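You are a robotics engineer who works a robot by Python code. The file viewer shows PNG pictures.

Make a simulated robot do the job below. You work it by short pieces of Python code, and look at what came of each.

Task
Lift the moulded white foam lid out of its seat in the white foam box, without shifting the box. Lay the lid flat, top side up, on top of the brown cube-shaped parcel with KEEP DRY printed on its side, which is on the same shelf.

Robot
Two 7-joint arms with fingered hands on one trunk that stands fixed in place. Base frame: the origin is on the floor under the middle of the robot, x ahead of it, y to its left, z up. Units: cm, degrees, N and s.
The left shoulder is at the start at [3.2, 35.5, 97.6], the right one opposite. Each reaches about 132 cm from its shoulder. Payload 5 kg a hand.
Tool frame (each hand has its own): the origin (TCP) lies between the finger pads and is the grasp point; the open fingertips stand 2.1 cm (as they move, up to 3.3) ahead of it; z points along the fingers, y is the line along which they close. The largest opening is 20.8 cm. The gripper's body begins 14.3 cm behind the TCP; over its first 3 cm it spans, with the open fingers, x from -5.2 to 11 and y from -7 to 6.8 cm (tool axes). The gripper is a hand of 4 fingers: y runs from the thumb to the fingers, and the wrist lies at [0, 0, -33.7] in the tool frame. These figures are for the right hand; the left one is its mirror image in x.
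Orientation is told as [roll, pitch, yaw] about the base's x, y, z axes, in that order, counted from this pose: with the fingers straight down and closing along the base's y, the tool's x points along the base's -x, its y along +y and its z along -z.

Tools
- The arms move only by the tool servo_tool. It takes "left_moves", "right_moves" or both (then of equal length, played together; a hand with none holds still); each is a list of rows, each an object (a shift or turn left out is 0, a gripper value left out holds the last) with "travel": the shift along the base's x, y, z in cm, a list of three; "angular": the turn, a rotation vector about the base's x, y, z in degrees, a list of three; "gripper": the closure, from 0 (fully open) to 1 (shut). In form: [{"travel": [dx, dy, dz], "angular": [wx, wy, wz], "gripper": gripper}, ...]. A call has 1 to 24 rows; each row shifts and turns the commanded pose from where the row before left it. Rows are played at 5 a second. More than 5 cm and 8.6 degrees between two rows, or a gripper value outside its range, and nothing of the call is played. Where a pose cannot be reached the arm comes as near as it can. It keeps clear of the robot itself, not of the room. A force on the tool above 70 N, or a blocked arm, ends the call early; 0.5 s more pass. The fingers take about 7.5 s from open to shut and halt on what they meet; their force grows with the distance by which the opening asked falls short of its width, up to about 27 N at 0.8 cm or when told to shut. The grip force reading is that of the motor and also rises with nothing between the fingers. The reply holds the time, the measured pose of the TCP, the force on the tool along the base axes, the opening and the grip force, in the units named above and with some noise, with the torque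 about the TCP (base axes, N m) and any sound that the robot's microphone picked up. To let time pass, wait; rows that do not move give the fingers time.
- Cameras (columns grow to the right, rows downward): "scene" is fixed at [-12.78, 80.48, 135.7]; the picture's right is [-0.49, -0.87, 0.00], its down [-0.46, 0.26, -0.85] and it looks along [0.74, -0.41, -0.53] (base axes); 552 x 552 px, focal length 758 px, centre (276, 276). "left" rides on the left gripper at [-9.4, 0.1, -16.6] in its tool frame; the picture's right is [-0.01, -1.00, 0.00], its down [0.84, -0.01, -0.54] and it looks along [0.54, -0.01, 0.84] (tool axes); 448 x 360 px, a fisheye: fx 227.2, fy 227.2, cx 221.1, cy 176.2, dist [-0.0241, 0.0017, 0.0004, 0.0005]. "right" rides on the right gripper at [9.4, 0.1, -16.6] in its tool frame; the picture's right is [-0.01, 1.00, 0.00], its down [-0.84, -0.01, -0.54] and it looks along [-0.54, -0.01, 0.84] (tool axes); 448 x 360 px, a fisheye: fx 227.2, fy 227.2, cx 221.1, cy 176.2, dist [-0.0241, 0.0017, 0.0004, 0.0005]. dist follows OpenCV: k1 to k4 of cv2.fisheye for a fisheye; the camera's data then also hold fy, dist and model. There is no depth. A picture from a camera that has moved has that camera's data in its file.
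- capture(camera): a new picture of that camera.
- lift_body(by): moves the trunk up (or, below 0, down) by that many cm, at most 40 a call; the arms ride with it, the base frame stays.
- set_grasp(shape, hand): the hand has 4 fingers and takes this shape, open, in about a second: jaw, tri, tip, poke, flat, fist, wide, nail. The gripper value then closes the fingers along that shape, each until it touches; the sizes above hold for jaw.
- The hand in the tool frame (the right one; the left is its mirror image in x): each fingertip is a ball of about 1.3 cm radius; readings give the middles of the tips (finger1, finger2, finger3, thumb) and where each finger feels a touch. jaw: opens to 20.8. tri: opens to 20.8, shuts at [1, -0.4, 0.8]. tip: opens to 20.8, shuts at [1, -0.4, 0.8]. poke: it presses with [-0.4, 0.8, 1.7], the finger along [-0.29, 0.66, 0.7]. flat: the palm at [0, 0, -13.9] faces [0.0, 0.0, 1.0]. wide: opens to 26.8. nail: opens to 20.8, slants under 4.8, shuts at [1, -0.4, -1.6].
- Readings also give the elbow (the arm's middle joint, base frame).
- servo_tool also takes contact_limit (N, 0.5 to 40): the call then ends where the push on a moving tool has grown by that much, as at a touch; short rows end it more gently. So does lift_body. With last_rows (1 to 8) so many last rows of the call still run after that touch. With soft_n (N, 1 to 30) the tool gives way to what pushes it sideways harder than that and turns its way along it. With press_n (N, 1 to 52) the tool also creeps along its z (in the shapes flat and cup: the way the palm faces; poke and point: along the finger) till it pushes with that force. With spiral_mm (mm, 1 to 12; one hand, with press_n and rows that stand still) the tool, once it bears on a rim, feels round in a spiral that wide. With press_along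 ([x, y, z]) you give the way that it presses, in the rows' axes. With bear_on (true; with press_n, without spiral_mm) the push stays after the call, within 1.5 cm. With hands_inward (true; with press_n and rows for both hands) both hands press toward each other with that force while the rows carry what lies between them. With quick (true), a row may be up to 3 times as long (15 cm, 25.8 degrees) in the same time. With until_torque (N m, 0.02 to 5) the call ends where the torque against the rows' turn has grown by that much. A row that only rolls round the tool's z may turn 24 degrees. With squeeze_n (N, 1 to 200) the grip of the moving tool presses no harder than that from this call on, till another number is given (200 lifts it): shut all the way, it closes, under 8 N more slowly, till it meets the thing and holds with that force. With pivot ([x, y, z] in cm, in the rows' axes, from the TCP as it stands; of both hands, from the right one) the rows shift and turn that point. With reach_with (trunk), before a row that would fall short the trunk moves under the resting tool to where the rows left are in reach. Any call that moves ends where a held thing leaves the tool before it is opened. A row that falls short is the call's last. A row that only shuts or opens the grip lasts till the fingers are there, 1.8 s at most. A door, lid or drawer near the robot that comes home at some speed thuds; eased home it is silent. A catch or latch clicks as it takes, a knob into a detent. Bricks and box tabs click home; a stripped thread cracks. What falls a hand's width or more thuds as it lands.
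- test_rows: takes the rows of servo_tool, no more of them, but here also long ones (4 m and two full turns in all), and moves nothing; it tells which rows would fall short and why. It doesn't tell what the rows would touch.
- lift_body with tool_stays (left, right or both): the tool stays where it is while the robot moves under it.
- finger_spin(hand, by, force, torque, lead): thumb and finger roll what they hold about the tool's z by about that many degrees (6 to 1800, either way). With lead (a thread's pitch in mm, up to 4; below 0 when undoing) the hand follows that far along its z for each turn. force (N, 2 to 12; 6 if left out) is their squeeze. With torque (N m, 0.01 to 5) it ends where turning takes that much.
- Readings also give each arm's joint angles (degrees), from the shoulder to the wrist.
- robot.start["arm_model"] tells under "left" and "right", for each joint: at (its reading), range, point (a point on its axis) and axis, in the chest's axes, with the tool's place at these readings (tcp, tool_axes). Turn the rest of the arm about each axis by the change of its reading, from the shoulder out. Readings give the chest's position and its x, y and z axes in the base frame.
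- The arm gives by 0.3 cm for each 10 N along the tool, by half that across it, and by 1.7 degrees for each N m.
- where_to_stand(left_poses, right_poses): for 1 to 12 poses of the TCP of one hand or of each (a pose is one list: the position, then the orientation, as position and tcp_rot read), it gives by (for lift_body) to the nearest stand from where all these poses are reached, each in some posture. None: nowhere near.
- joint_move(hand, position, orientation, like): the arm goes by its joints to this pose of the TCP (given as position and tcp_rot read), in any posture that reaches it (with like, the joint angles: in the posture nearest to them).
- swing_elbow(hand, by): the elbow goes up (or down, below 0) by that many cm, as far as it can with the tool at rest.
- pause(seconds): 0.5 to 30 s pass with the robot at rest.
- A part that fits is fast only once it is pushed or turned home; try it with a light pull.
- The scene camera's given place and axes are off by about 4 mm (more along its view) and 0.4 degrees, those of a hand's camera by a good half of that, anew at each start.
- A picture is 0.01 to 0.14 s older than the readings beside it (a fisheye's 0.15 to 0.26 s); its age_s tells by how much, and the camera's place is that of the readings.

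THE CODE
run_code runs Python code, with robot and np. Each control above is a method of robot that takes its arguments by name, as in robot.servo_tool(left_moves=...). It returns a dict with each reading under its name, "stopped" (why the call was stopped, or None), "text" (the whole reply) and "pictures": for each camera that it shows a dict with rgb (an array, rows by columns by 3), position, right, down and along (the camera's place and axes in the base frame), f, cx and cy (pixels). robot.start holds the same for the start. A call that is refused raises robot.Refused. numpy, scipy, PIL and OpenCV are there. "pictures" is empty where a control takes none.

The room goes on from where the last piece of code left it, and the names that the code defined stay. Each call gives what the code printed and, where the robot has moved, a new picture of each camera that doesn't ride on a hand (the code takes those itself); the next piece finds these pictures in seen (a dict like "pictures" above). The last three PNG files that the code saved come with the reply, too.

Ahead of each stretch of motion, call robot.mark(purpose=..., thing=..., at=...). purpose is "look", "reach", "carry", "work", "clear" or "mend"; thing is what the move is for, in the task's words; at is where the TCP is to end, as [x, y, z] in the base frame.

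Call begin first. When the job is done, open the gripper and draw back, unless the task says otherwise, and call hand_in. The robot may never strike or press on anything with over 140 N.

Request:
begin()

```text
The code runs in /workdir/runs/start0.
time_s: 0.0
left_position: [32.49, 79.71, 97.56]
left_tcp_rot: [0.0, -0.1, 39.3]
left_ft_force: [-0.1, -0.2, -1.0]
left_wrist_torque: [0.0, -0.01, -0.02]
left_grip_width: 20.76
left_finger_force: 0.0
left_shape: jaw
left_fingertips: [[-2.89, 11.7, 0.81], [2.97, 11.66, 0.79], [2.91, -11.71, 0.78], [-2.93, -11.71, 0.77]]
left_joint angles: [49.4, 120.4, -25.1, 109.2, -61.3, 105.9, -45.7]
left_elbow: [-12.22, 80.32, 116.74]
right_position: [54.98, 15.79, 94.42]
right_tcp_rot: [0.0, 0.0, 39.4]
right_ft_force: [0.3, 0.7, -0.2]
right_wrist_torque: [0.02, 0.02, -0.01]
right_grip_width: 20.82
right_finger_force: 0.1
right_shape: jaw
right_fingertips: [[2.9, 11.66, 0.8], [-2.87, 11.49, 0.81], [-2.84, -11.63, 0.85], [2.9, -11.69, 0.77]]
right_joint angles: [105.4, -4.9, -68.3, 81.7, -79.5, 111.8, 141.7]
right_elbow: [51.75, -27.57, 110.1]
trunk travel left (down, up): [-35.4, 26.7]
chest position: [1.13, -0.03, 97.64]
chest axes: [[0.9989, 0.0, -0.0458], [0.0, 1.0, 0.0], [0.0458, 0.0, 0.9989]]
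at 0 s; pictures: scene
```

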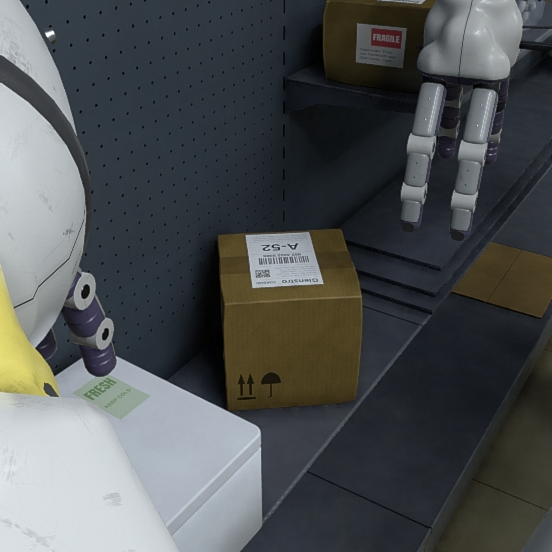

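```python
from PIL import Image
import json
def save(p,name,scale=2):
    im=Image.fromarray(p['rgb']); im=im.resize((im.width*scale,im.height*scale),Image.LANCZOS); im.save(name)
P={}
for c in ['scene','left','right']:
    r=robot.capture(camera=c); p=r['pictures'][c]; P[c+'0']=p
    print(c,{k:v for k,v in p.items() if k!='rgb'})
    save(p,c+'0.png')
print(robot.start['arm_model'])
print(r.keys())
```

```text
scene {'position': array([-12.78,  80.48, 135.7 ]), 'right': array([-0.4886, -0.8725,  0.    ]), 'down': array([-0.4613,  0.2583, -0.8488]), 'along': array([ 0.7406, -0.4147, -0.5288]), 'f': 758.3, 'cx': 276.0, 'cy': 276.0, 'age_s': 0.106}
left {'position': array([ 39.7 ,  85.84, 114.12]), 'right': array([ 0.6455, -0.7639, -0.    ]), 'down': array([-0.6431, -0.5434,  0.5396]), 'along': array([-0.4121, -0.3483, -0.8419]), 'f': 227.2, 'cx': 221.1, 'cy': 176.2, 'fy': 227.2, 'dist': array([-0.0241,  0.0017,  0.0004,  0.0005]), 'model': 'fisheye', 'age_s': 0.165}
right {'position': array([ 47.53,   9.87, 111.15]), 'right': array([-6.233e-01,  7.819e-01,  5.000e-04]), 'down': array([0.6585, 0.5247, 0.5395]), 'along': array([ 0.4217,  0.3366, -0.842 ]), 'f': 227.2, 'cx': 221.1, 'cy': 176.2, 'fy': 227.2, 'dist': array([-0.0241,  0.0017,  0.0004,  0.0005]), 'model': 'fisheye', 'age_s': 0.175}
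{'left': {'at': [49.44, 120.37, -25.07, 109.24, -61.31, 105.86, -45.72], 'range': [[-66.0, 170.0], [-23.0, 147.0], [-147.0, 147.0], [2.0, 144.0], [-164.0, 164.0], [-115.0, 115.0], [-172.0, 172.0]], 'point': [[2.0, 26.86, 0.0], [2.0, 35.53, 0.0], [-3.87, 48.72, 5.03], [-14.35, 80.3, 18.43], [-0.42, 82.35, 24.91], [29.81, 79.73, 35.05], [30.06, 79.73, 29.55]], 'axis': [[0.0, -1.0, 0.0], [0.6503, 0.0, 0.7597], [0.3841, -0.8628, -0.3288], [0.3182, 0.458, -0.83], [-0.9449, 0.082, -0.317], [0.0851, 0.9964, 0.004], [-0.0459, -0.0001, 0.9989]], 'slides': [False, False, False, False, False, False, False], 'tcp': [31.36, 79.73, 1.37], 'tool_axes': [[-0.772, -0.6347, -0.0355], [-0.634, 0.7728, -0.0291], [0.0459, 0.0001, -0.9989]]}, 'right': {'at': [105.4, -4.91, -68.27, 81.72, -79.54, 111.81, 141.72], 'range': [[-66.0, 170.0], [-23.0, 147.0], [-147.0, 147.0], [2.0, 144.0], [-164.0, 164.0], [-115.0, 115.0], [-172.0, 172.0]], 'point': [[2.0, -26.86, 0.0], [2.0, -35.53, 0.0], [16.69, -34.22, 4.05], [50.3, -27.73, 14.73], [53.4, -13.94, 21.1], [52.29, 15.75, 32.95], [52.54, 15.76, 27.46]], 'axis': [[0.0, -1.0, 0.0], [0.2656, 0.0, -0.9641], [0.9605, 0.0856, 0.2646], [-0.2162, -0.3689, 0.904], [-0.0349, 0.9282, 0.3704], [-0.9988, -0.0192, -0.0458], [0.0458, 0.0002, -0.999]], 'slides': [False, False, False, False, False, False, False], 'tcp': [53.83, 15.76, -0.73], 'tool_axes': [[-0.7721, -0.6345, -0.0355], [-0.6338, 0.773, -0.0289], [0.0458, 0.0002, -0.999]]}}
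dict_keys(['stopped', 'text', 'taken', 'pictures'])
at 0 s; pictures: scene0.png, left0.png, right0.png
```

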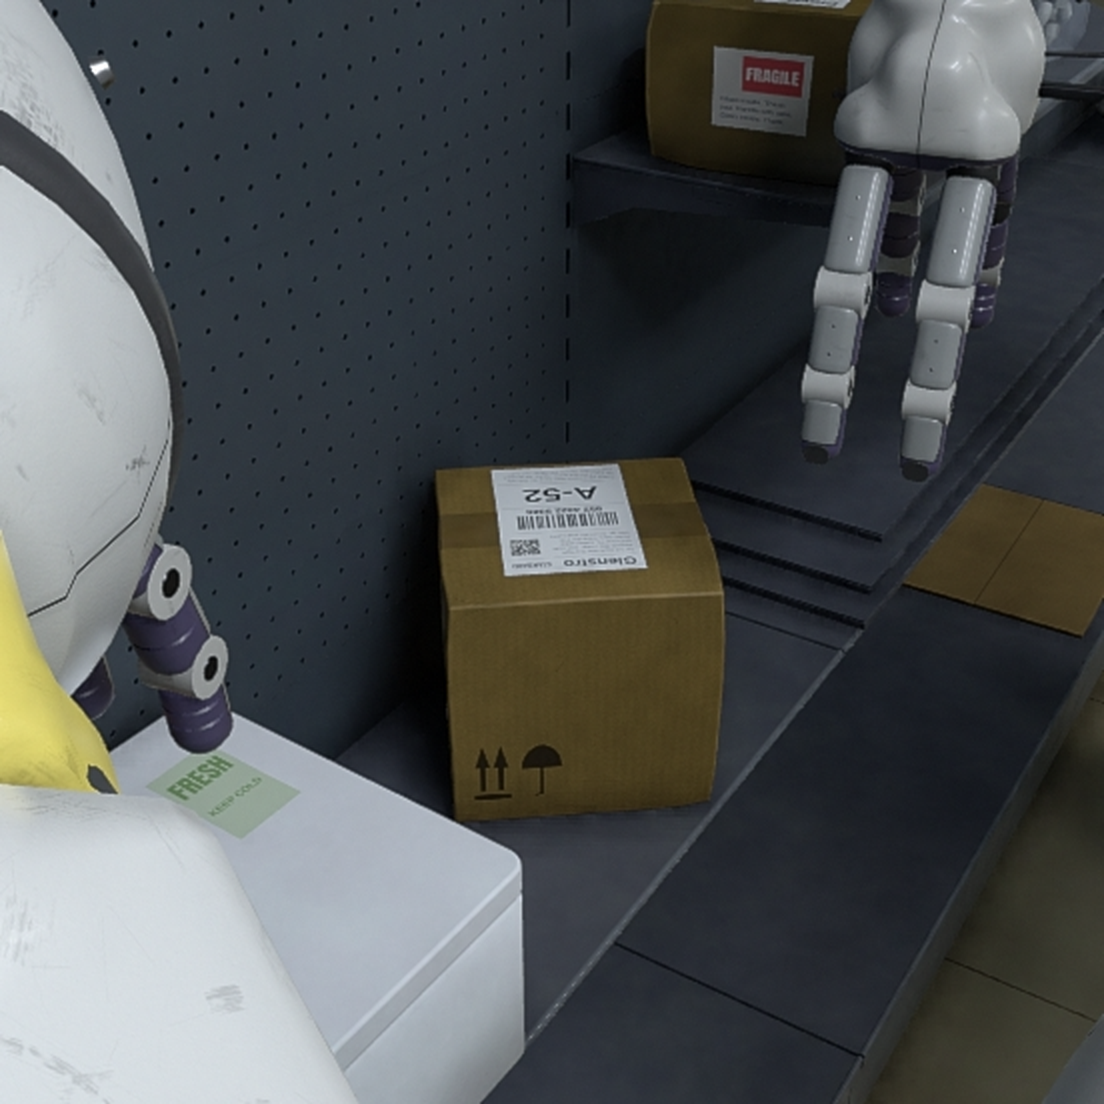

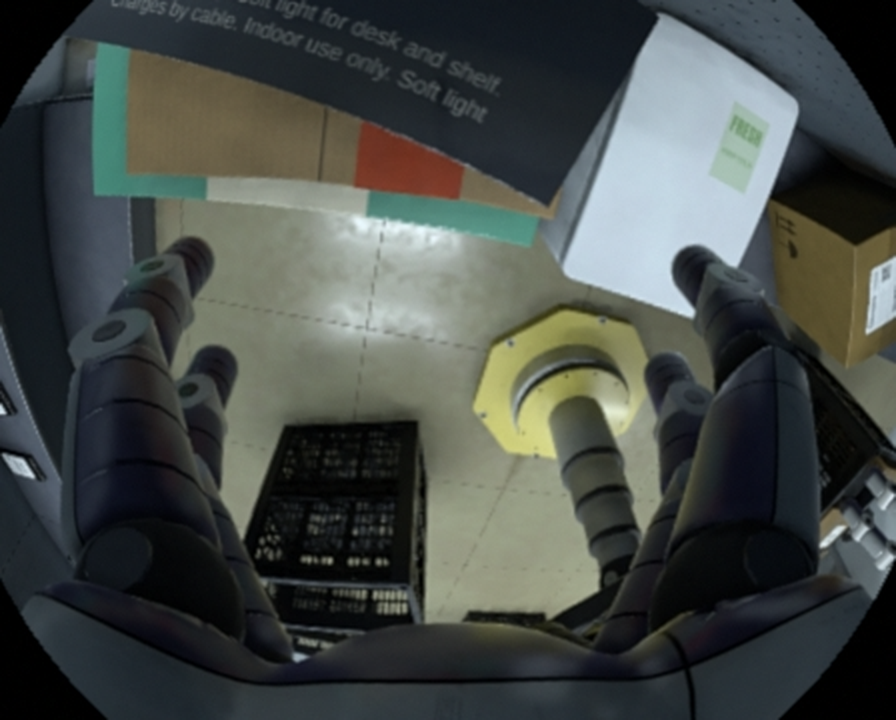

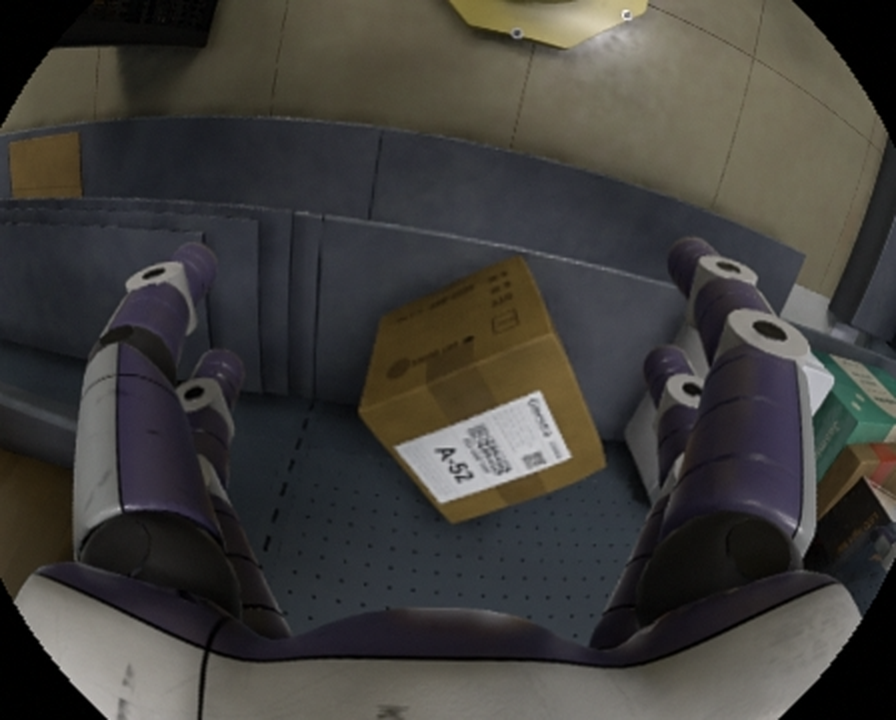

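```python
import cv2
from PIL import ImageDraw
def crop(p,box,name,s=5,gain=1.0,step=10):
    x0,y0,x1,y1=box
    a=np.clip(255*(p['rgb']/255.)**(1/gain),0,255).astype(np.uint8)
    im=Image.fromarray(a).crop(box).resize(((x1-x0)*s,(y1-y0)*s),Image.BICUBIC)
    d=ImageDraw.Draw(im)
    for x in range((x0//step+1)*step,x1,step):
        X=(x-x0+.5)*s; d.line([(X,0),(X,8)],fill=(255,255,0)); d.text((X-8,10),str(x),fill=(255,255,0))
    for y in range((y0//step+1)*step,y1,step):
        Y=(y-y0+.5)*s; d.line([(0,Y),(8,Y)],fill=(255,255,0)); d.text((10,Y-5),str(y),fill=(255,255,0))
    im.save(name)
def ray(p,u,v):
    if p.get('model')=='fisheye':
        x=(u-p['cx'])/p['f']; y=(v-p['cy'])/p['fy']; td=np.hypot(x,y); k=p['dist']; t=td
        for i in range(30):
            t=td/(1+k[0]*t**2+k[1]*t**4+k[2]*t**6+k[3]*t**8)
        s=np.sin(t)/max(td,1e-9); d=np.array([x*s,y*s,np.cos(t)])
    else:
        d=np.array([(u-p['cx'])/p['f'],(v-p['cy'])/p['f'],1.]); d/=np.linalg.norm(d)
    w=d[0]*p['right']+d[1]*p['down']+d[2]*p['along']
    return np.array(p['position'],float),w/np.linalg.norm(w)
def proj(p,X):
    d=np.array(X,float)-p['position']; x,y,z=d@p['right'],d@p['down'],d@p['along']
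    if p.get('model')=='fisheye':
        r=np.hypot(x,y); t=np.arctan2(r,z); k=p['dist']; td=t*(1+k[0]*t**2+k[1]*t**4+k[2]*t**6+k[3]*t**8)
        return np.array([p['cx']+p['f']*td*x/r,p['cy']+p['fy']*td*y/r])
    return np.array([p['cx']+p['f']*x/z,p['cy']+p['f']*y/z])
def tri(*obs):
    A=np.zeros((3,3));b=np.zeros(3);R=[]
    for p,u,v in obs:
        o,d=ray(p,u,v);M=np.eye(3)-np.outer(d,d);A+=M;b+=M@o;R.append((o,M))
    X=np.linalg.solve(A,b)
    return X.round(2),[round(float(np.linalg.norm(M@(X-o))),2) for o,M in R]
def onz(p,u,v,z):
    o,d=ray(p,u,v);return (o+d*(z-o[2])/d[2]).round(2)
crop(P['left0'],(250,0,448,200),'a.png',5,1.2)
crop(P['right0'],(160,110,330,280),'b.png',6,1.4)
crop(P['right0'],(290,110,448,320),'c.png',5,1.4)
```

```text
at 0 s; pictures: a.png, b.png, c.png
```

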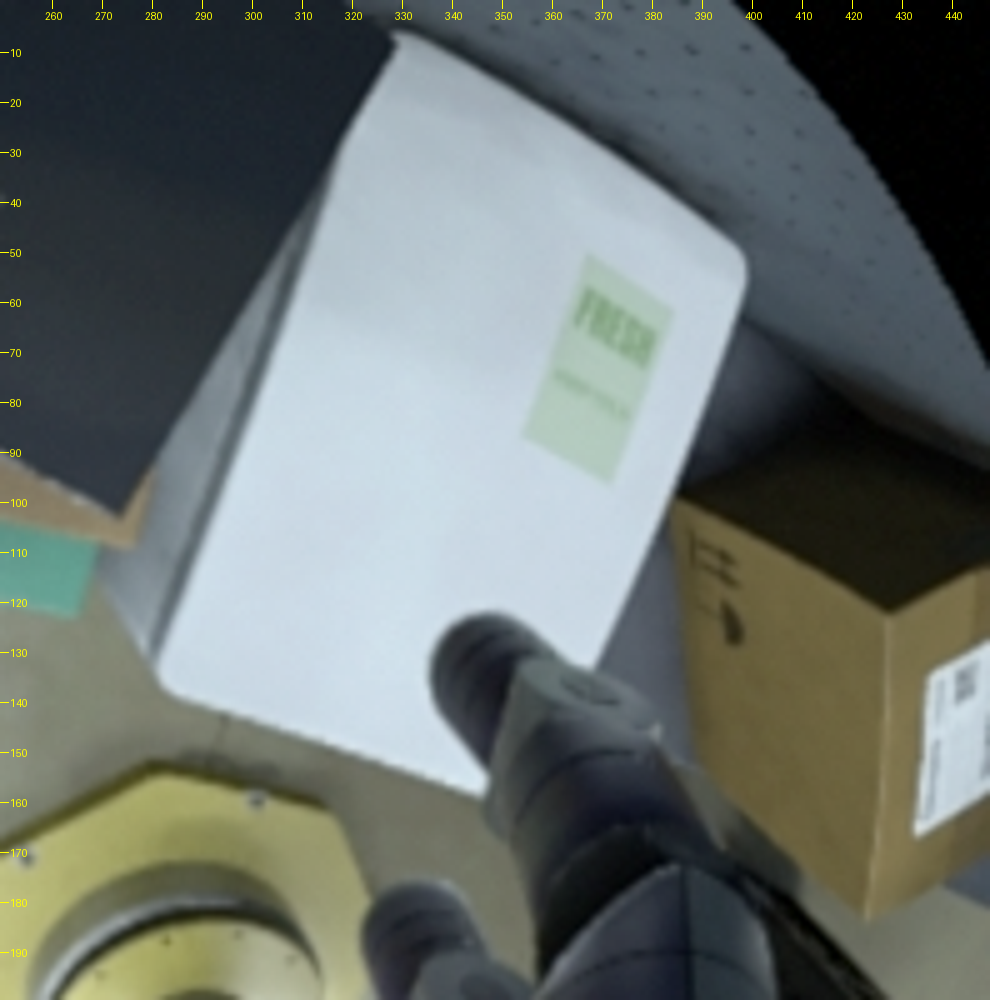

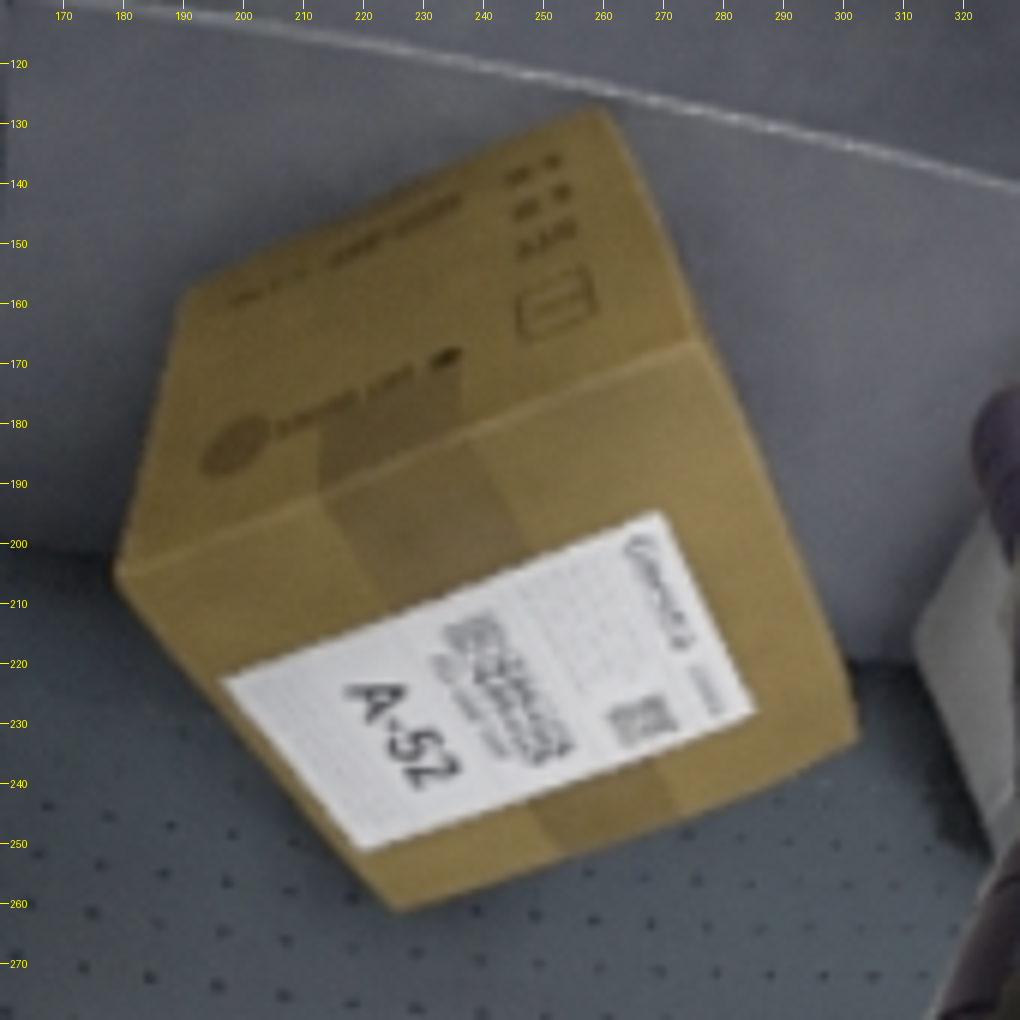

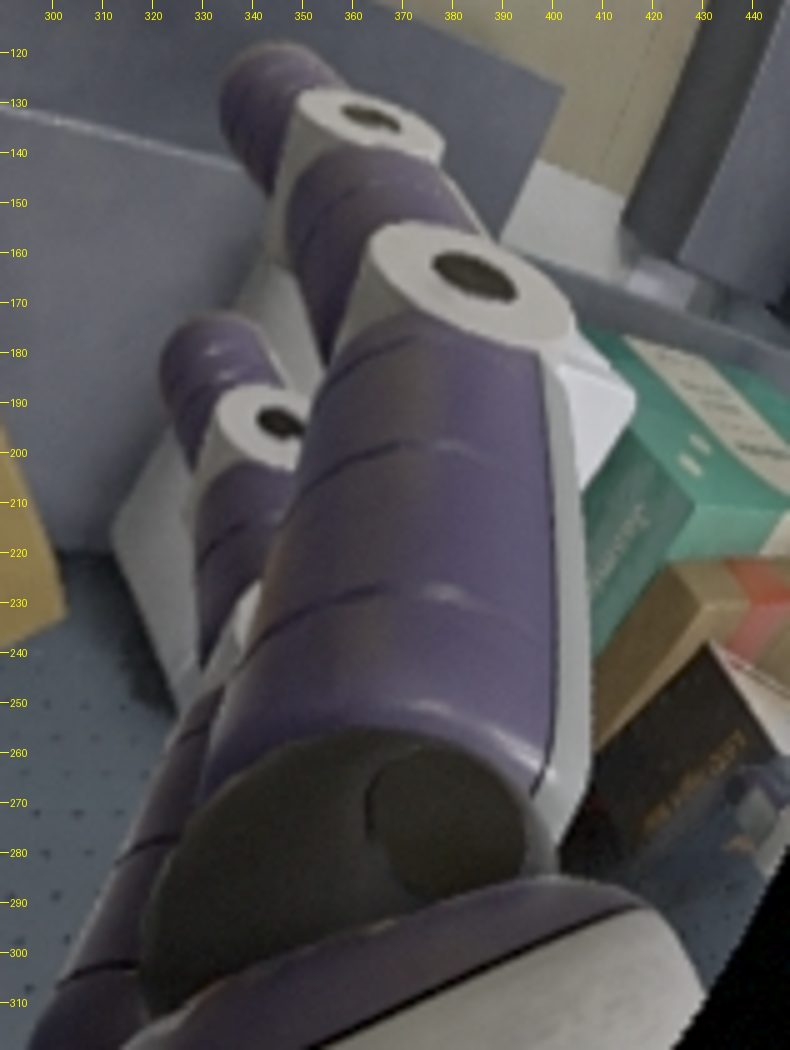

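```python
crop(P['scene0'],(200,215,380,420),'a.png',5,1.3)
crop(P['scene0'],(30,330,290,552),'b.png',4,1.0)
im=Image.fromarray(P['right0']['rgb']).crop((170,115,290,215)).resize((1080,900),Image.LANCZOS).rotate(160); im.save('c.png')
```

```text
at 0 s; pictures: a.png, b.png, c.png
```

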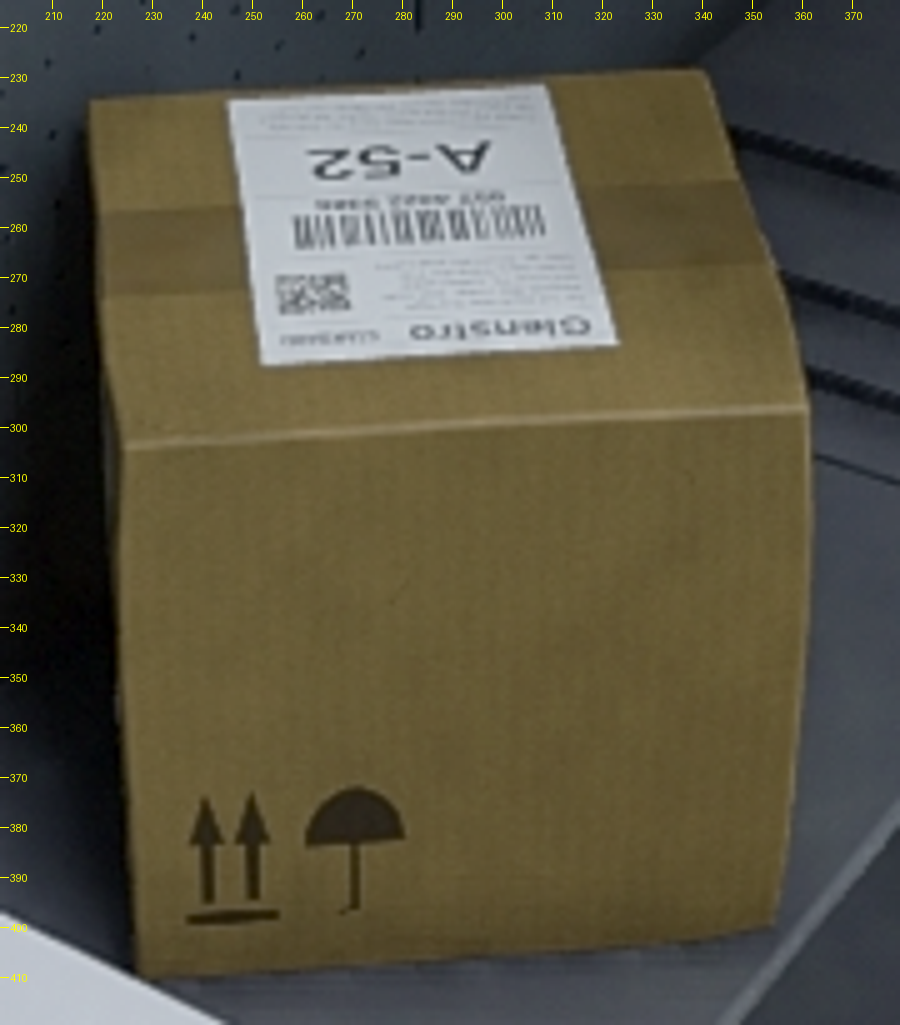

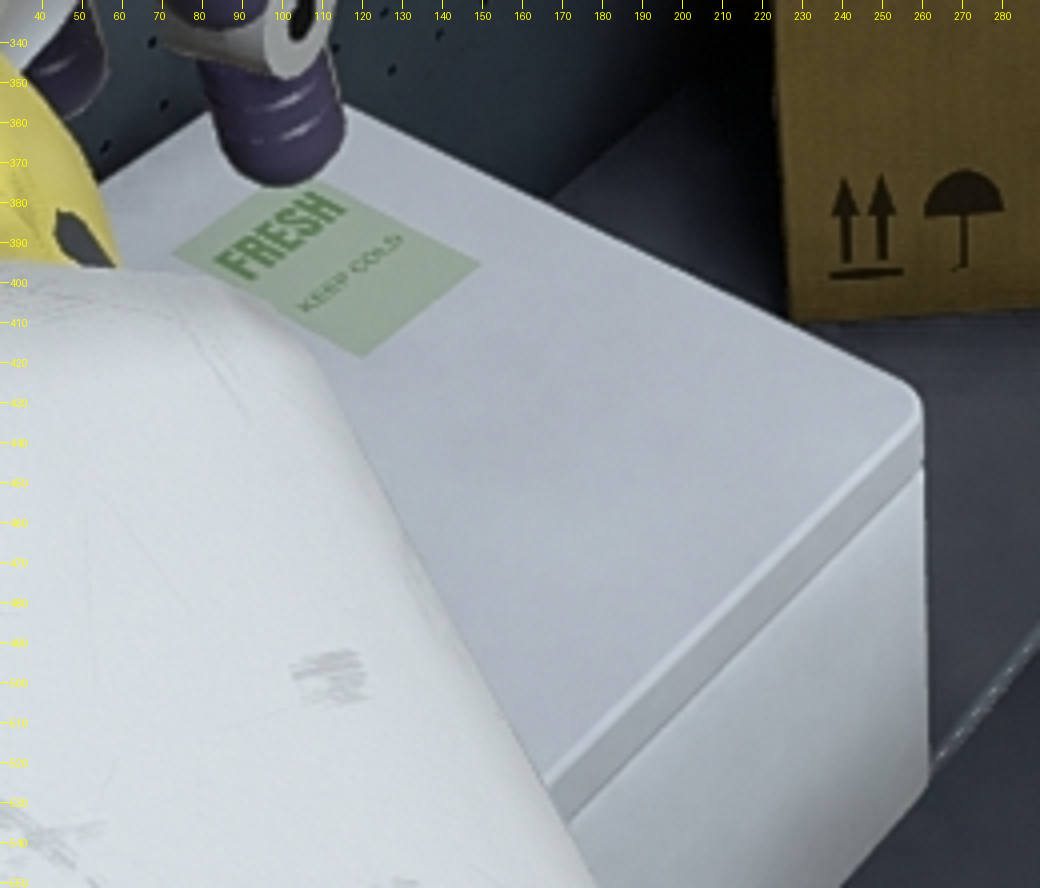

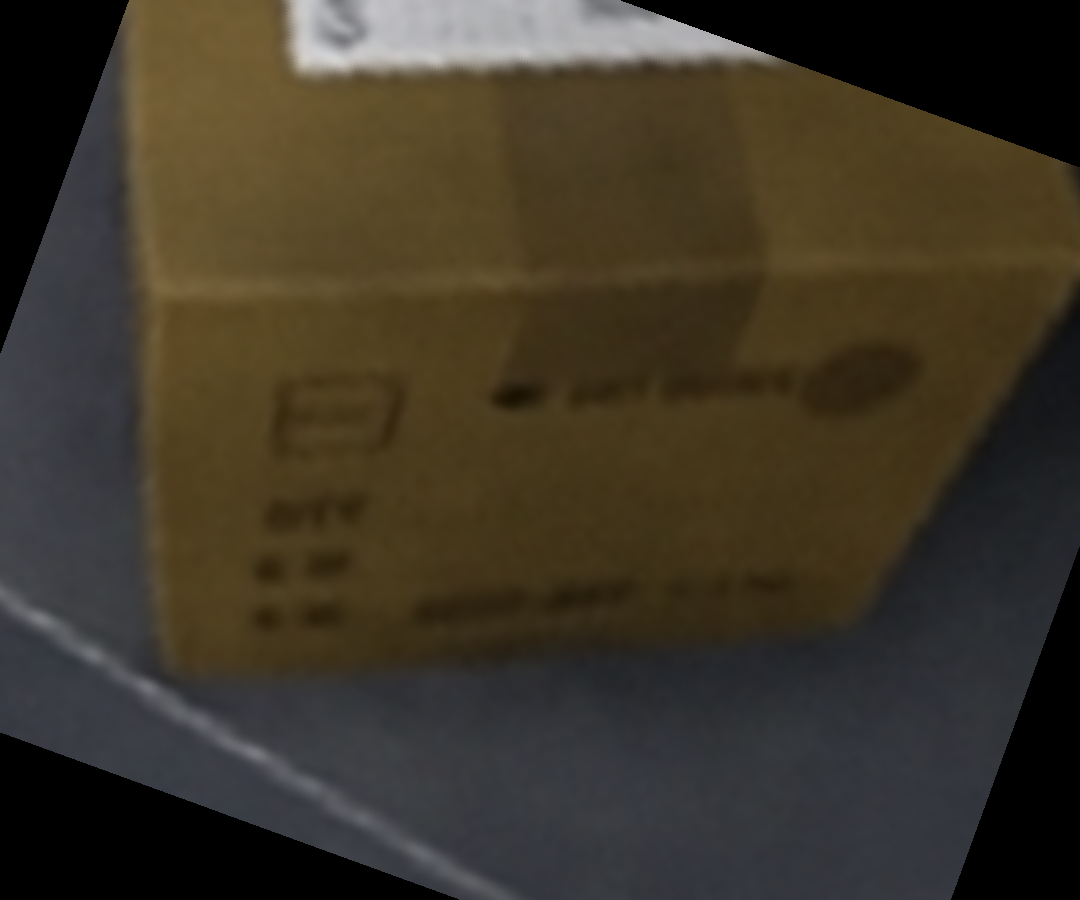

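```python
S,L,Rr=P['scene0'],P['left0'],P['right0']
print('parcel top near-left',tri((S,224,303.5),(Rr,302.5,232),(L,427,122)), tri((S,224,303.5),(Rr,302.5,232)))
print('parcel top near-right',tri((S,361,296),(Rr,276,166.5),(L,423.5,183.5)),tri((S,361,296),(Rr,276,166.5)))
print('far-right',tri((S,340.5,228.3),(Rr,178.3,205.3)))
print('far-left',tri((S,217.3,234.5),(Rr,225.5,261.5)))
print('bottom near-right',tri((S,354.5,400),(Rr,260,126.7)))
print('label',tri((S,245,234.5),(Rr,219.5,251.5)),tri((S,308.5,231.3),(Rr,196,222.6)),tri((S,323.3,283.3),(Rr,269.3,194.5),(L,432.5,167)),tri((S,251.6,287.7),(Rr,285.6,228),(L,434.7,134.5)))
print('lid label',tri((S,149.7,395.5),(L,371.5,96.5)),tri((S,120,418.7),(L,353.5,86.5)),tri((S,72,392.5),(L,366.7,50)))
```

```text
parcel top near-left (array([63.69, 45.42, 79.12]), [0.16, 0.13, 0.22]) (array([63.87, 45.5 , 79.04]), [0.02, 0.02])
parcel top near-right (array([56.19, 28.54, 79.34]), [0.17, 0.13, 0.2]) (array([56.36, 28.6 , 79.15]), [0.01, 0.01])
far-right (array([73.6 , 20.47, 79.2 ]), [0.08, 0.08])
far-left (array([81.36, 38.2 , 79.29]), [0.08, 0.08])
bottom near-right (array([56.15, 28.55, 60.79]), [0.03, 0.03])
label (array([79.05, 34.58, 79.42]), [0.07, 0.07]) (array([75.02, 25.5 , 79.35]), [0.06, 0.06]) (array([60.79, 31.57, 79.69]), [0.23, 0.2, 0.3]) (array([64.69, 40.65, 79.62]), [0.23, 0.23, 0.34])
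lid label (array([54.02, 60.05, 76.69]), [0.07, 0.07]) (array([51.93, 64.45, 76.66]), [0.04, 0.04]) (array([59.  , 67.84, 76.71]), [0.09, 0.09])
at 0 s; pictures: none, as the robot has not moved
```

```python
zl=76.7
print('scene edge far(-y side)',[onz(S,*q,zl) for q in [(117,355),(170,381.5),(226,409.7),(255,424)]])
print('scene front top edge',[onz(S,*q,zl) for q in [(257,432.5),(210,479),(165.5,523)]])
print('left',[onz(L,*q,zl) for q in [(329,6),(398,49),(399,55),(385,97),(369,132),(346,159),(283,138),(281.5,133),(300,83),(317,32)]])
def ortho(p,z,xr,yr,s=10):
    xs=np.arange(xr[1],xr[0],-1/s); ys=np.arange(yr[1],yr[0],-1/s)
    X,Y=np.meshgrid(xs,ys,indexing='ij'); d=np.stack([X,Y,np.full_like(X,z)],-1)-p['position']
    x,y,zz=d@p['right'],d@p['down'],d@p['along']
    if p.get('model')=='fisheye':
        r=np.hypot(x,y); t=np.arctan2(r,zz); k=p['dist']; td=t*(1+k[0]*t**2+k[1]*t**4+k[2]*t**6+k[3]*t**8)
        u=p['cx']+p['f']*td*x/r; v=p['cy']+p['fy']*td*y/r
    else:
        u=p['cx']+p['f']*x/zz; v=p['cy']+p['f']*y/zz
    o=cv2.remap(p['rgb'],u.astype(np.float32),v.astype(np.float32),cv2.INTER_CUBIC)
    im=Image.fromarray(o); d=ImageDraw.Draw(im)
    for x in range(int(np.ceil(xr[0]/5))*5,int(xr[1]),5):
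        d.text((2,(xr[1]-x)*s-5),str(x),fill=(255,255,0))
        for y in range(int(np.ceil(yr[0]/5))*5,int(yr[1]),5):
            c=((yr[1]-y)*s,(xr[1]-x)*s); d.ellipse([c[0]-1,c[1]-1,c[0]+1,c[1]+1],fill=(255,0,0))
    for y in range(int(np.ceil(yr[0]/5))*5,int(yr[1]),5): d.text(((yr[1]-y)*s-5,2),str(y),fill=(255,255,0))
    return im
ortho(L,zl,(15,95),(15,105),12).save('a.png'); ortho(S,zl,(15,95),(15,105),12).save('b.png'); ortho(Rr,60.8,(0,120),(-20,110),8).save('c.png')
```

```text
scene edge far(-y side) [array([63.21, 60.9 , 76.7 ]), array([55.14, 57.06, 76.7 ]), array([47.35, 53.38, 76.7 ]), array([43.64, 51.58, 76.7 ])]
scene front top edge [array([42.34, 52.02, 76.7 ]), array([38.7 , 59.44, 76.7 ]), array([35.69, 65.58, 76.7 ])]
left [array([58.55, 78.33, 76.7 ]), array([66.17, 63.02, 76.7 ]), array([65.57, 61.91, 76.7 ]), array([56.81, 57.5 , 76.7 ]), array([49.21, 54.12, 76.7 ]), array([41.51, 53.17, 76.7 ]), array([35.01, 67.07, 76.7 ]), array([35.5 , 68.01, 76.7 ]), array([44.29, 72.25, 76.7 ]), array([53.11, 76.5 , 76.7 ])]
at 0 s; pictures: a.png, b.png, c.png
```

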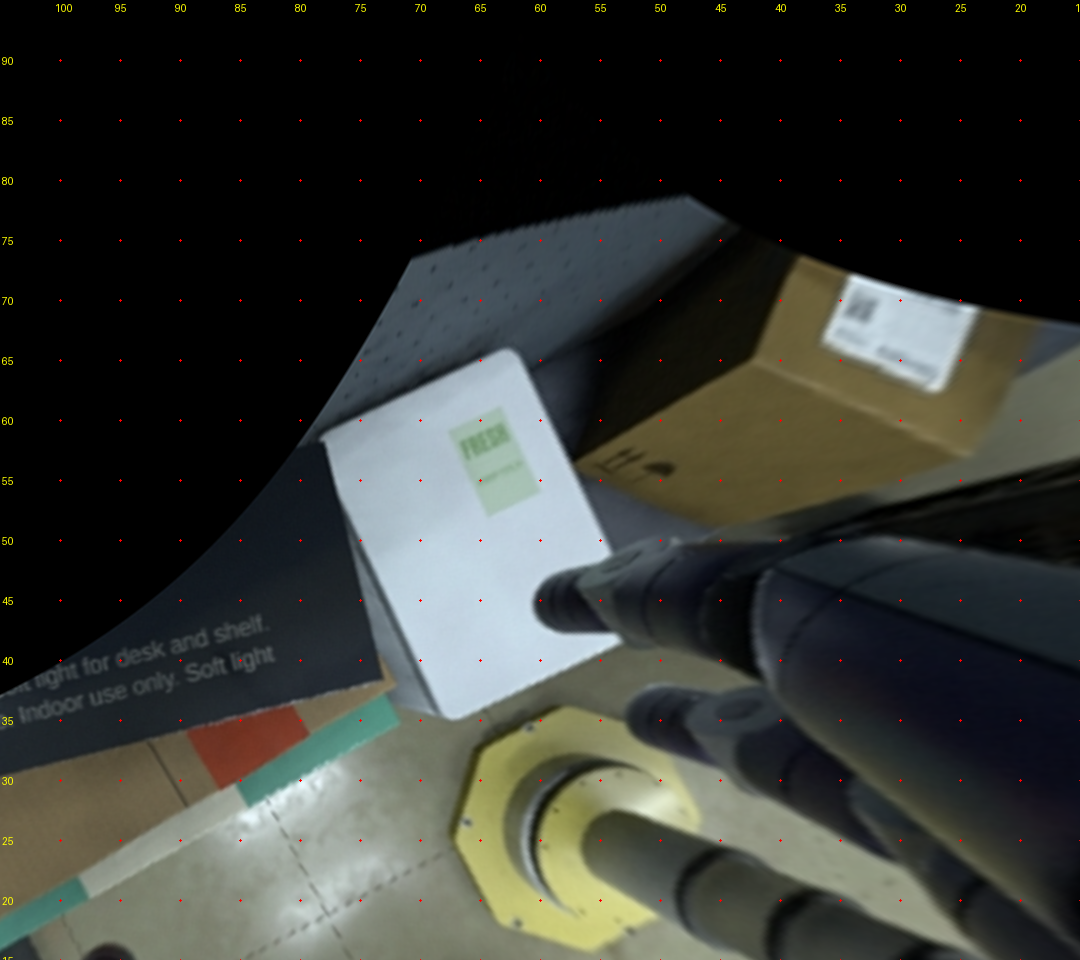

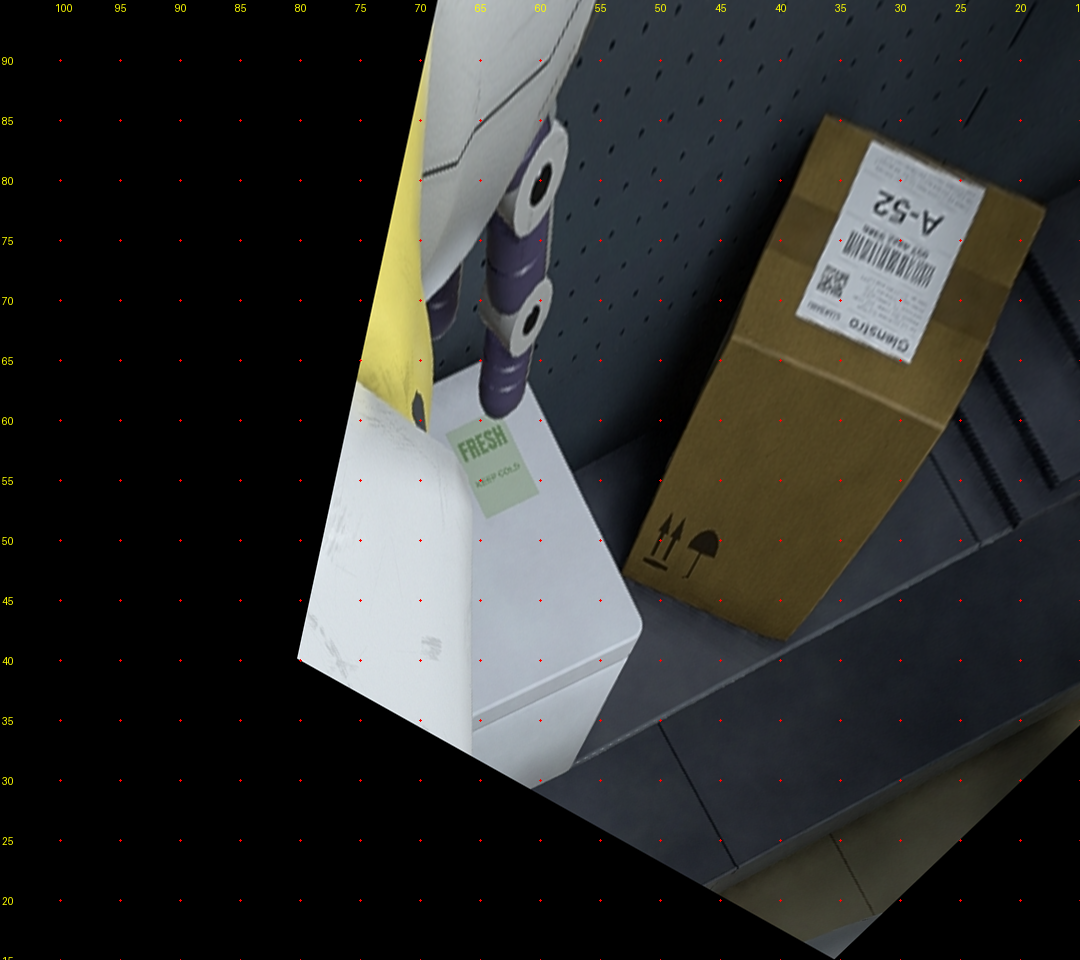

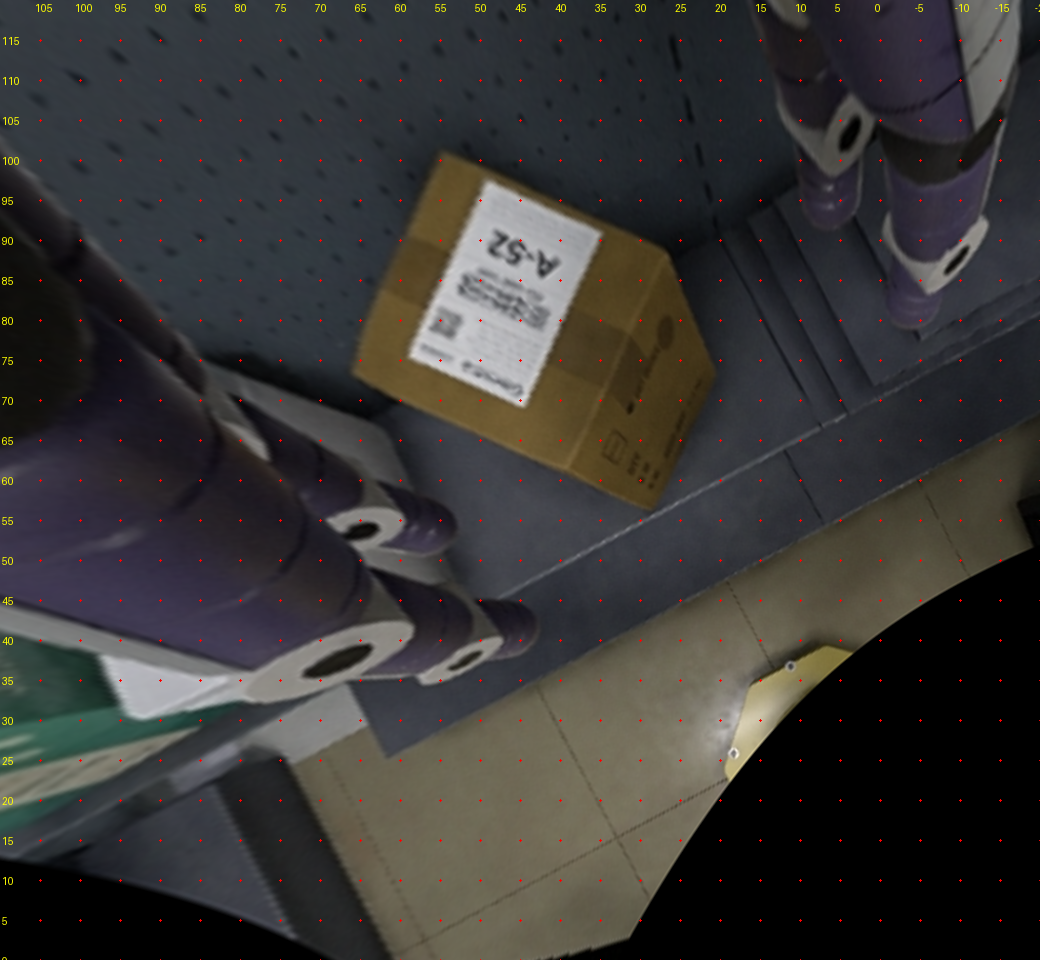

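```python
a=np.radians(25.4); U=np.array([np.cos(a),np.sin(a),0]); V=np.array([-np.sin(a),np.cos(a),0]); Z=np.array([0,0,1.])
def uv(X): return np.array([X@U,X@V,X[2]]).round(2)
def onpl(p,u,v,n,c):
    o,d=ray(p,u,v); return o+d*(c-o@n)/(d@n)
for q in [(210,479),(212,480.5),(212,493.5),(260,445.5),(171,535),(261,524)]:
    print(q,uv(onpl(S,*q,U,60.2)))
for n,o in dict(green=[(L,265.5,123),(Rr,428,210)],brown=[(L,276,109),(Rr,430,230)],lidcorner=[(L,282,136),(Rr,416.5,189)]).items():
    X,e=tri(*o); print(n,X,uv(X),e)
for z in [80,84,88,92]:
    print(z,[uv(onz(L,*q,z)) for q in [(273.5,103),(300,59),(329,8),(200,70),(35,19)]])
print('peg base',[onz(Rr,*q,60.8) for q in [(160,200.5),(178,202),(302,219.5),(311,220)]], onz(S,168,379,60.8),onz(S,200,352,60.8))
print('front',[onz(Rr,*q,60.8) for q in [(180,110.5),(260,123.8),(328,140.5)]])
crop(S,(0,0,140,140),'a.png',6,1.3); crop(Rr,(380,150,448,320),'b.png',6,1.8); crop(L,(0,0,340,140),'c.png',3,1.8,20)
```

```text
(210, 479) [60.2  37.37 77.1 ]
(212, 480.5) [60.2  37.08 76.63]
(212, 493.5) [60.2  37.21 74.83]
(260, 445.5) [60.2  28.8  74.91]
(171, 535) [60.2  43.54 74.7 ]
(261, 524) [60.2  28.84 61.99]
green [35.67 73.22 80.92] [63.63 50.84 80.92] [0.26, 0.26]
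brown [38.57 75.21 85.3 ] [67.1 51.4 85.3] [0.2, 0.2]
lidcorner [35.33 67.34 76.28] [60.8  45.68 76.28] [0.22, 0.22]
80 [array([66.66, 50.51, 80.  ]), array([74.78, 48.81, 80.  ]), array([84.94, 46.86, 80.  ]), array([68.63, 62.64, 80.  ]), array([75.5 , 95.95, 80.  ])]
84 [array([67.37, 51.68, 84.  ]), array([74.53, 50.18, 84.  ]), array([83.5 , 48.46, 84.  ]), array([69.1 , 62.39, 84.  ]), array([75.17, 91.8 , 84.  ])]
88 [array([68.07, 52.86, 88.  ]), array([74.28, 51.55, 88.  ]), array([82.06, 50.06, 88.  ]), array([69.58, 62.14, 88.  ]), array([74.85, 87.64, 88.  ])]
92 [array([68.77, 54.03, 92.  ]), array([74.04, 52.93, 92.  ]), array([80.62, 51.66, 92.  ]), array([70.05, 61.9 , 92.  ]), array([74.51, 83.49, 92.  ])]
peg base [array([90.45, 21.3 , 60.8 ]), array([87.45, 25.77, 60.8 ]), array([69.47, 60.65, 60.8 ]), array([67.74, 63.55, 60.8 ])] [74.15 50.79 60.8 ] [77.92 43.71 60.8 ]
front [array([64.6, 11.4, 60.8]), array([55.58, 28.03, 60.8 ]), array([46.77, 44.89, 60.8 ])]
at 0 s; pictures: a.png, b.png, c.png
```

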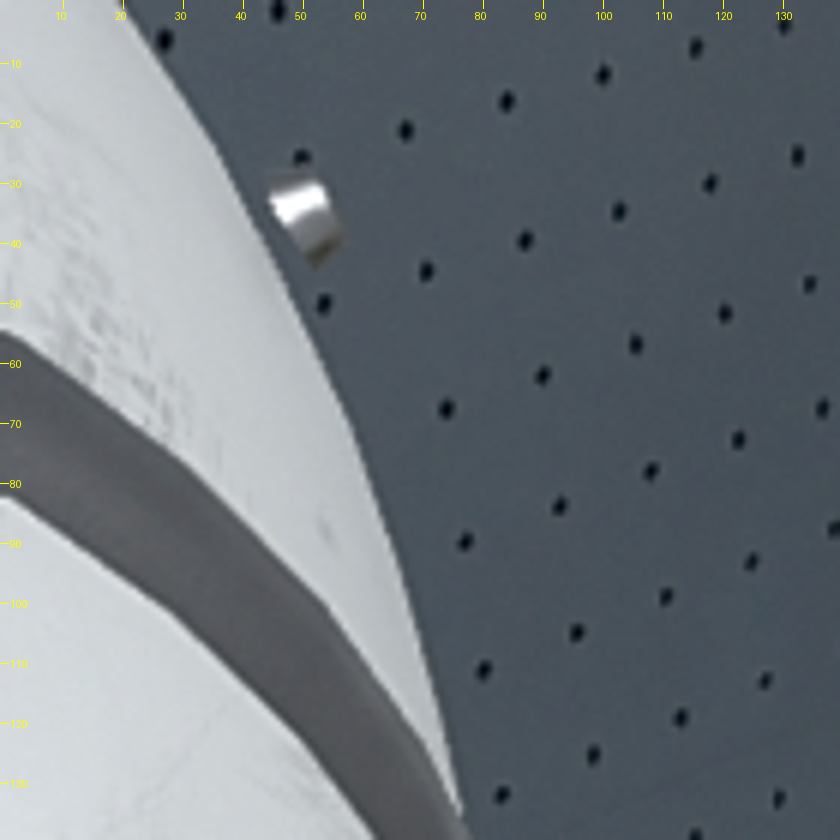

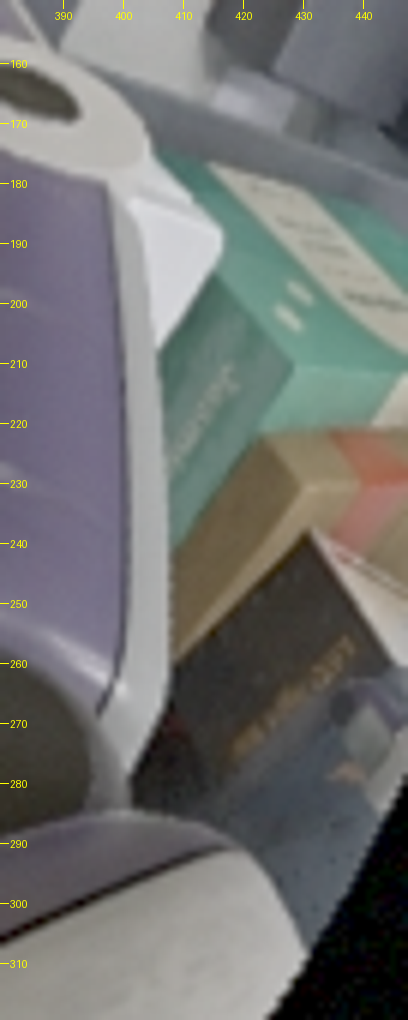

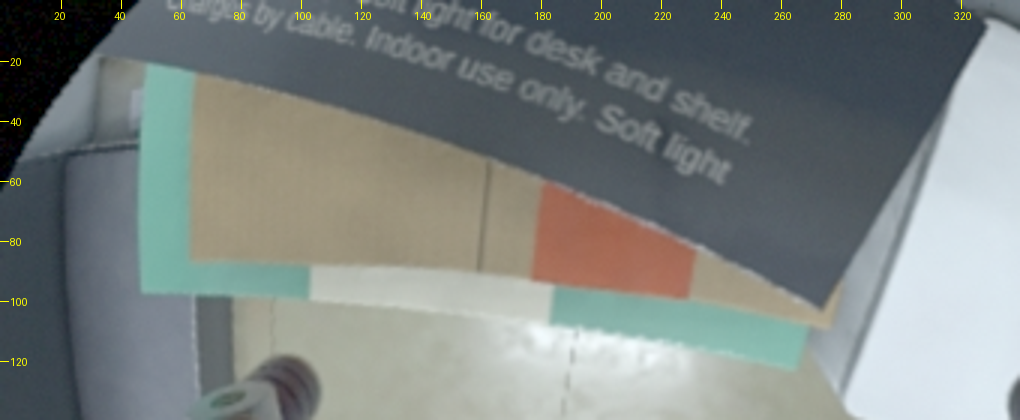

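```python
for z in [85,88,92,94,96,98]:
    X=onz(L,273.5,103,z); print(z,uv(X),proj(Rr,X).round(1),'bottom',proj(Rr,[X[0],X[1],85.3]).round(1), [uv(onz(L,*q,z)) for q in [(300,59),(329,8)]],proj(Rr,onz(L,329,8,z)).round(1))
print('black bottom edge',[uv(onz(Rr,*q,85.3)) for q in [(431,238.5),(420,249),(409,259.5)]])
print('brown top edge',[uv(onz(Rr,*q,85.3)) for q in [(430,230),(418,245),(409,256)]])
print('brown bottom edge',[uv(onz(Rr,*q,80.9)) for q in [(423,221.5),(408,241)]])
print('green top edge',[uv(onz(Rr,*q,80.9)) for q in [(428,210),(418,223),(408,237)]])
from scipy.spatial.transform import Rotation as Rot
R0=np.diag([-1.,1,-1])
def Rof(rpy): return Rot.from_euler('xyz',rpy,degrees=True).as_matrix()@R0
Rr_=Rof(robot.start['right_tcp_rot']); pr=np.array(robot.start['right_position'])
# finger joint discs of the right hand, on the plane x=+4.4 (tool)
for q in [(363.5,133),(384,165),(76.5,136.5),(59,167)]:
    o,d=ray(Rr,*q); o=Rr_.T@(o-pr); d=Rr_.T@d
    print(q,(o+d*(4.4-o[0])/d[0]).round(2))
Rl=Rof(robot.start['left_tcp_rot']); pl=np.array(robot.start['left_position'])
for t in robot.start['left_fingertips']:
    X=pl+Rl@np.array(t); print(uv(X),proj(L,X).round(1),proj(S,X).round(1),proj(Rr,X).round(1))
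for t in robot.start['right_fingertips']:
    X=pr+Rr_@np.array(t); print(uv(X),proj(S,X).round(1),proj(Rr,X).round(1))
crop(L,(20,100,150,330),'a.png',5,1.8); crop(L,(300,100,430,330),'b.png',5,1.8); crop(S,(380,0,552,260),'c.png',4,1.3)
```

```text
85 [67.54 51.97 85.  ] [429.9 230.1] bottom [430.4 230.8] [array([74.47, 50.52, 85.  ]), array([83.14, 48.86, 85.  ])] [392.5 267.6]
88 [68.07 52.86 88.  ] [435.2 239. ] bottom [430.5 232.4] [array([74.28, 51.55, 88.  ]), array([82.06, 50.06, 88.  ])] [400.8 272.7]
92 [68.77 54.03 92.  ] [442. 251.] bottom [430.7 234.3] [array([74.04, 52.93, 92.  ]), array([80.62, 51.66, 92.  ])] [411.9 279.7]
94 [69.13 54.62 94.  ] [445.3 257.1] bottom [430.7 235.3] [array([73.92, 53.61, 94.  ]), array([79.91, 52.47, 94.  ])] [417.5 283.2]
96 [69.48 55.2  96.  ] [448.5 263.2] bottom [430.8 236.2] [array([73.79, 54.3 , 96.  ]), array([79.19, 53.26, 96.  ])] [423.1 286.7]
98 [69.84 55.79 98.  ] [451.6 269.3] bottom [430.8 237.1] [array([73.68, 54.98, 98.  ]), array([78.48, 54.06, 98.  ])] [428.6 290.2]
black bottom edge [array([70.38, 56.72, 85.3 ]), array([74.76, 55.08, 85.3 ]), array([79.37, 53.93, 85.3 ])]
brown top edge [array([67.28, 51.28, 85.3 ]), array([73.06, 51.33, 85.3 ]), array([77.7 , 51.75, 85.3 ])]
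brown bottom edge [array([67.89, 52.65, 80.9 ]), array([75.77, 52.76, 80.9 ])]
green top edge [array([63.86, 50.71, 80.9 ]), array([68.66, 50.28, 80.9 ]), array([74.15, 50.76, 80.9 ])]
(363.5, 133) [ 4.4  10.67 -3.04]
(384, 165) [ 4.4   9.15 -7.8 ]
(76.5, 136.5) [  4.4  -10.92  -2.89]
(59, 167) [ 4.4  -9.22 -7.55]
[63.54 70.12 96.76] [ 93.8 132.5] [-191.5  558.5] [475.8 247.8]
[57.86 68.67 96.76] [107.5 185.4] [-116.8  588.9] [486.  233.5]
[63.53 46.   96.77] [334.  187.9] [101.4 357.6] [453.6 250.4]
[69.2  47.41 96.8 ] [349.2 136. ] [ 42.4 341.9] [440.6 266.8]
[50.8   1.29 93.62] [461.3 225.4] [347.1 132.3]
[56.44  2.52 93.61] [413.2 216.6] [332.7 184.2]
[ 62.01 -19.92  93.57] [448.8 147.9] [109.6 186.4]
[ 56.45 -21.36  93.65] [489.5 152.9] [ 94.2 136. ]
at 0 s; pictures: a.png, b.png, c.png
```

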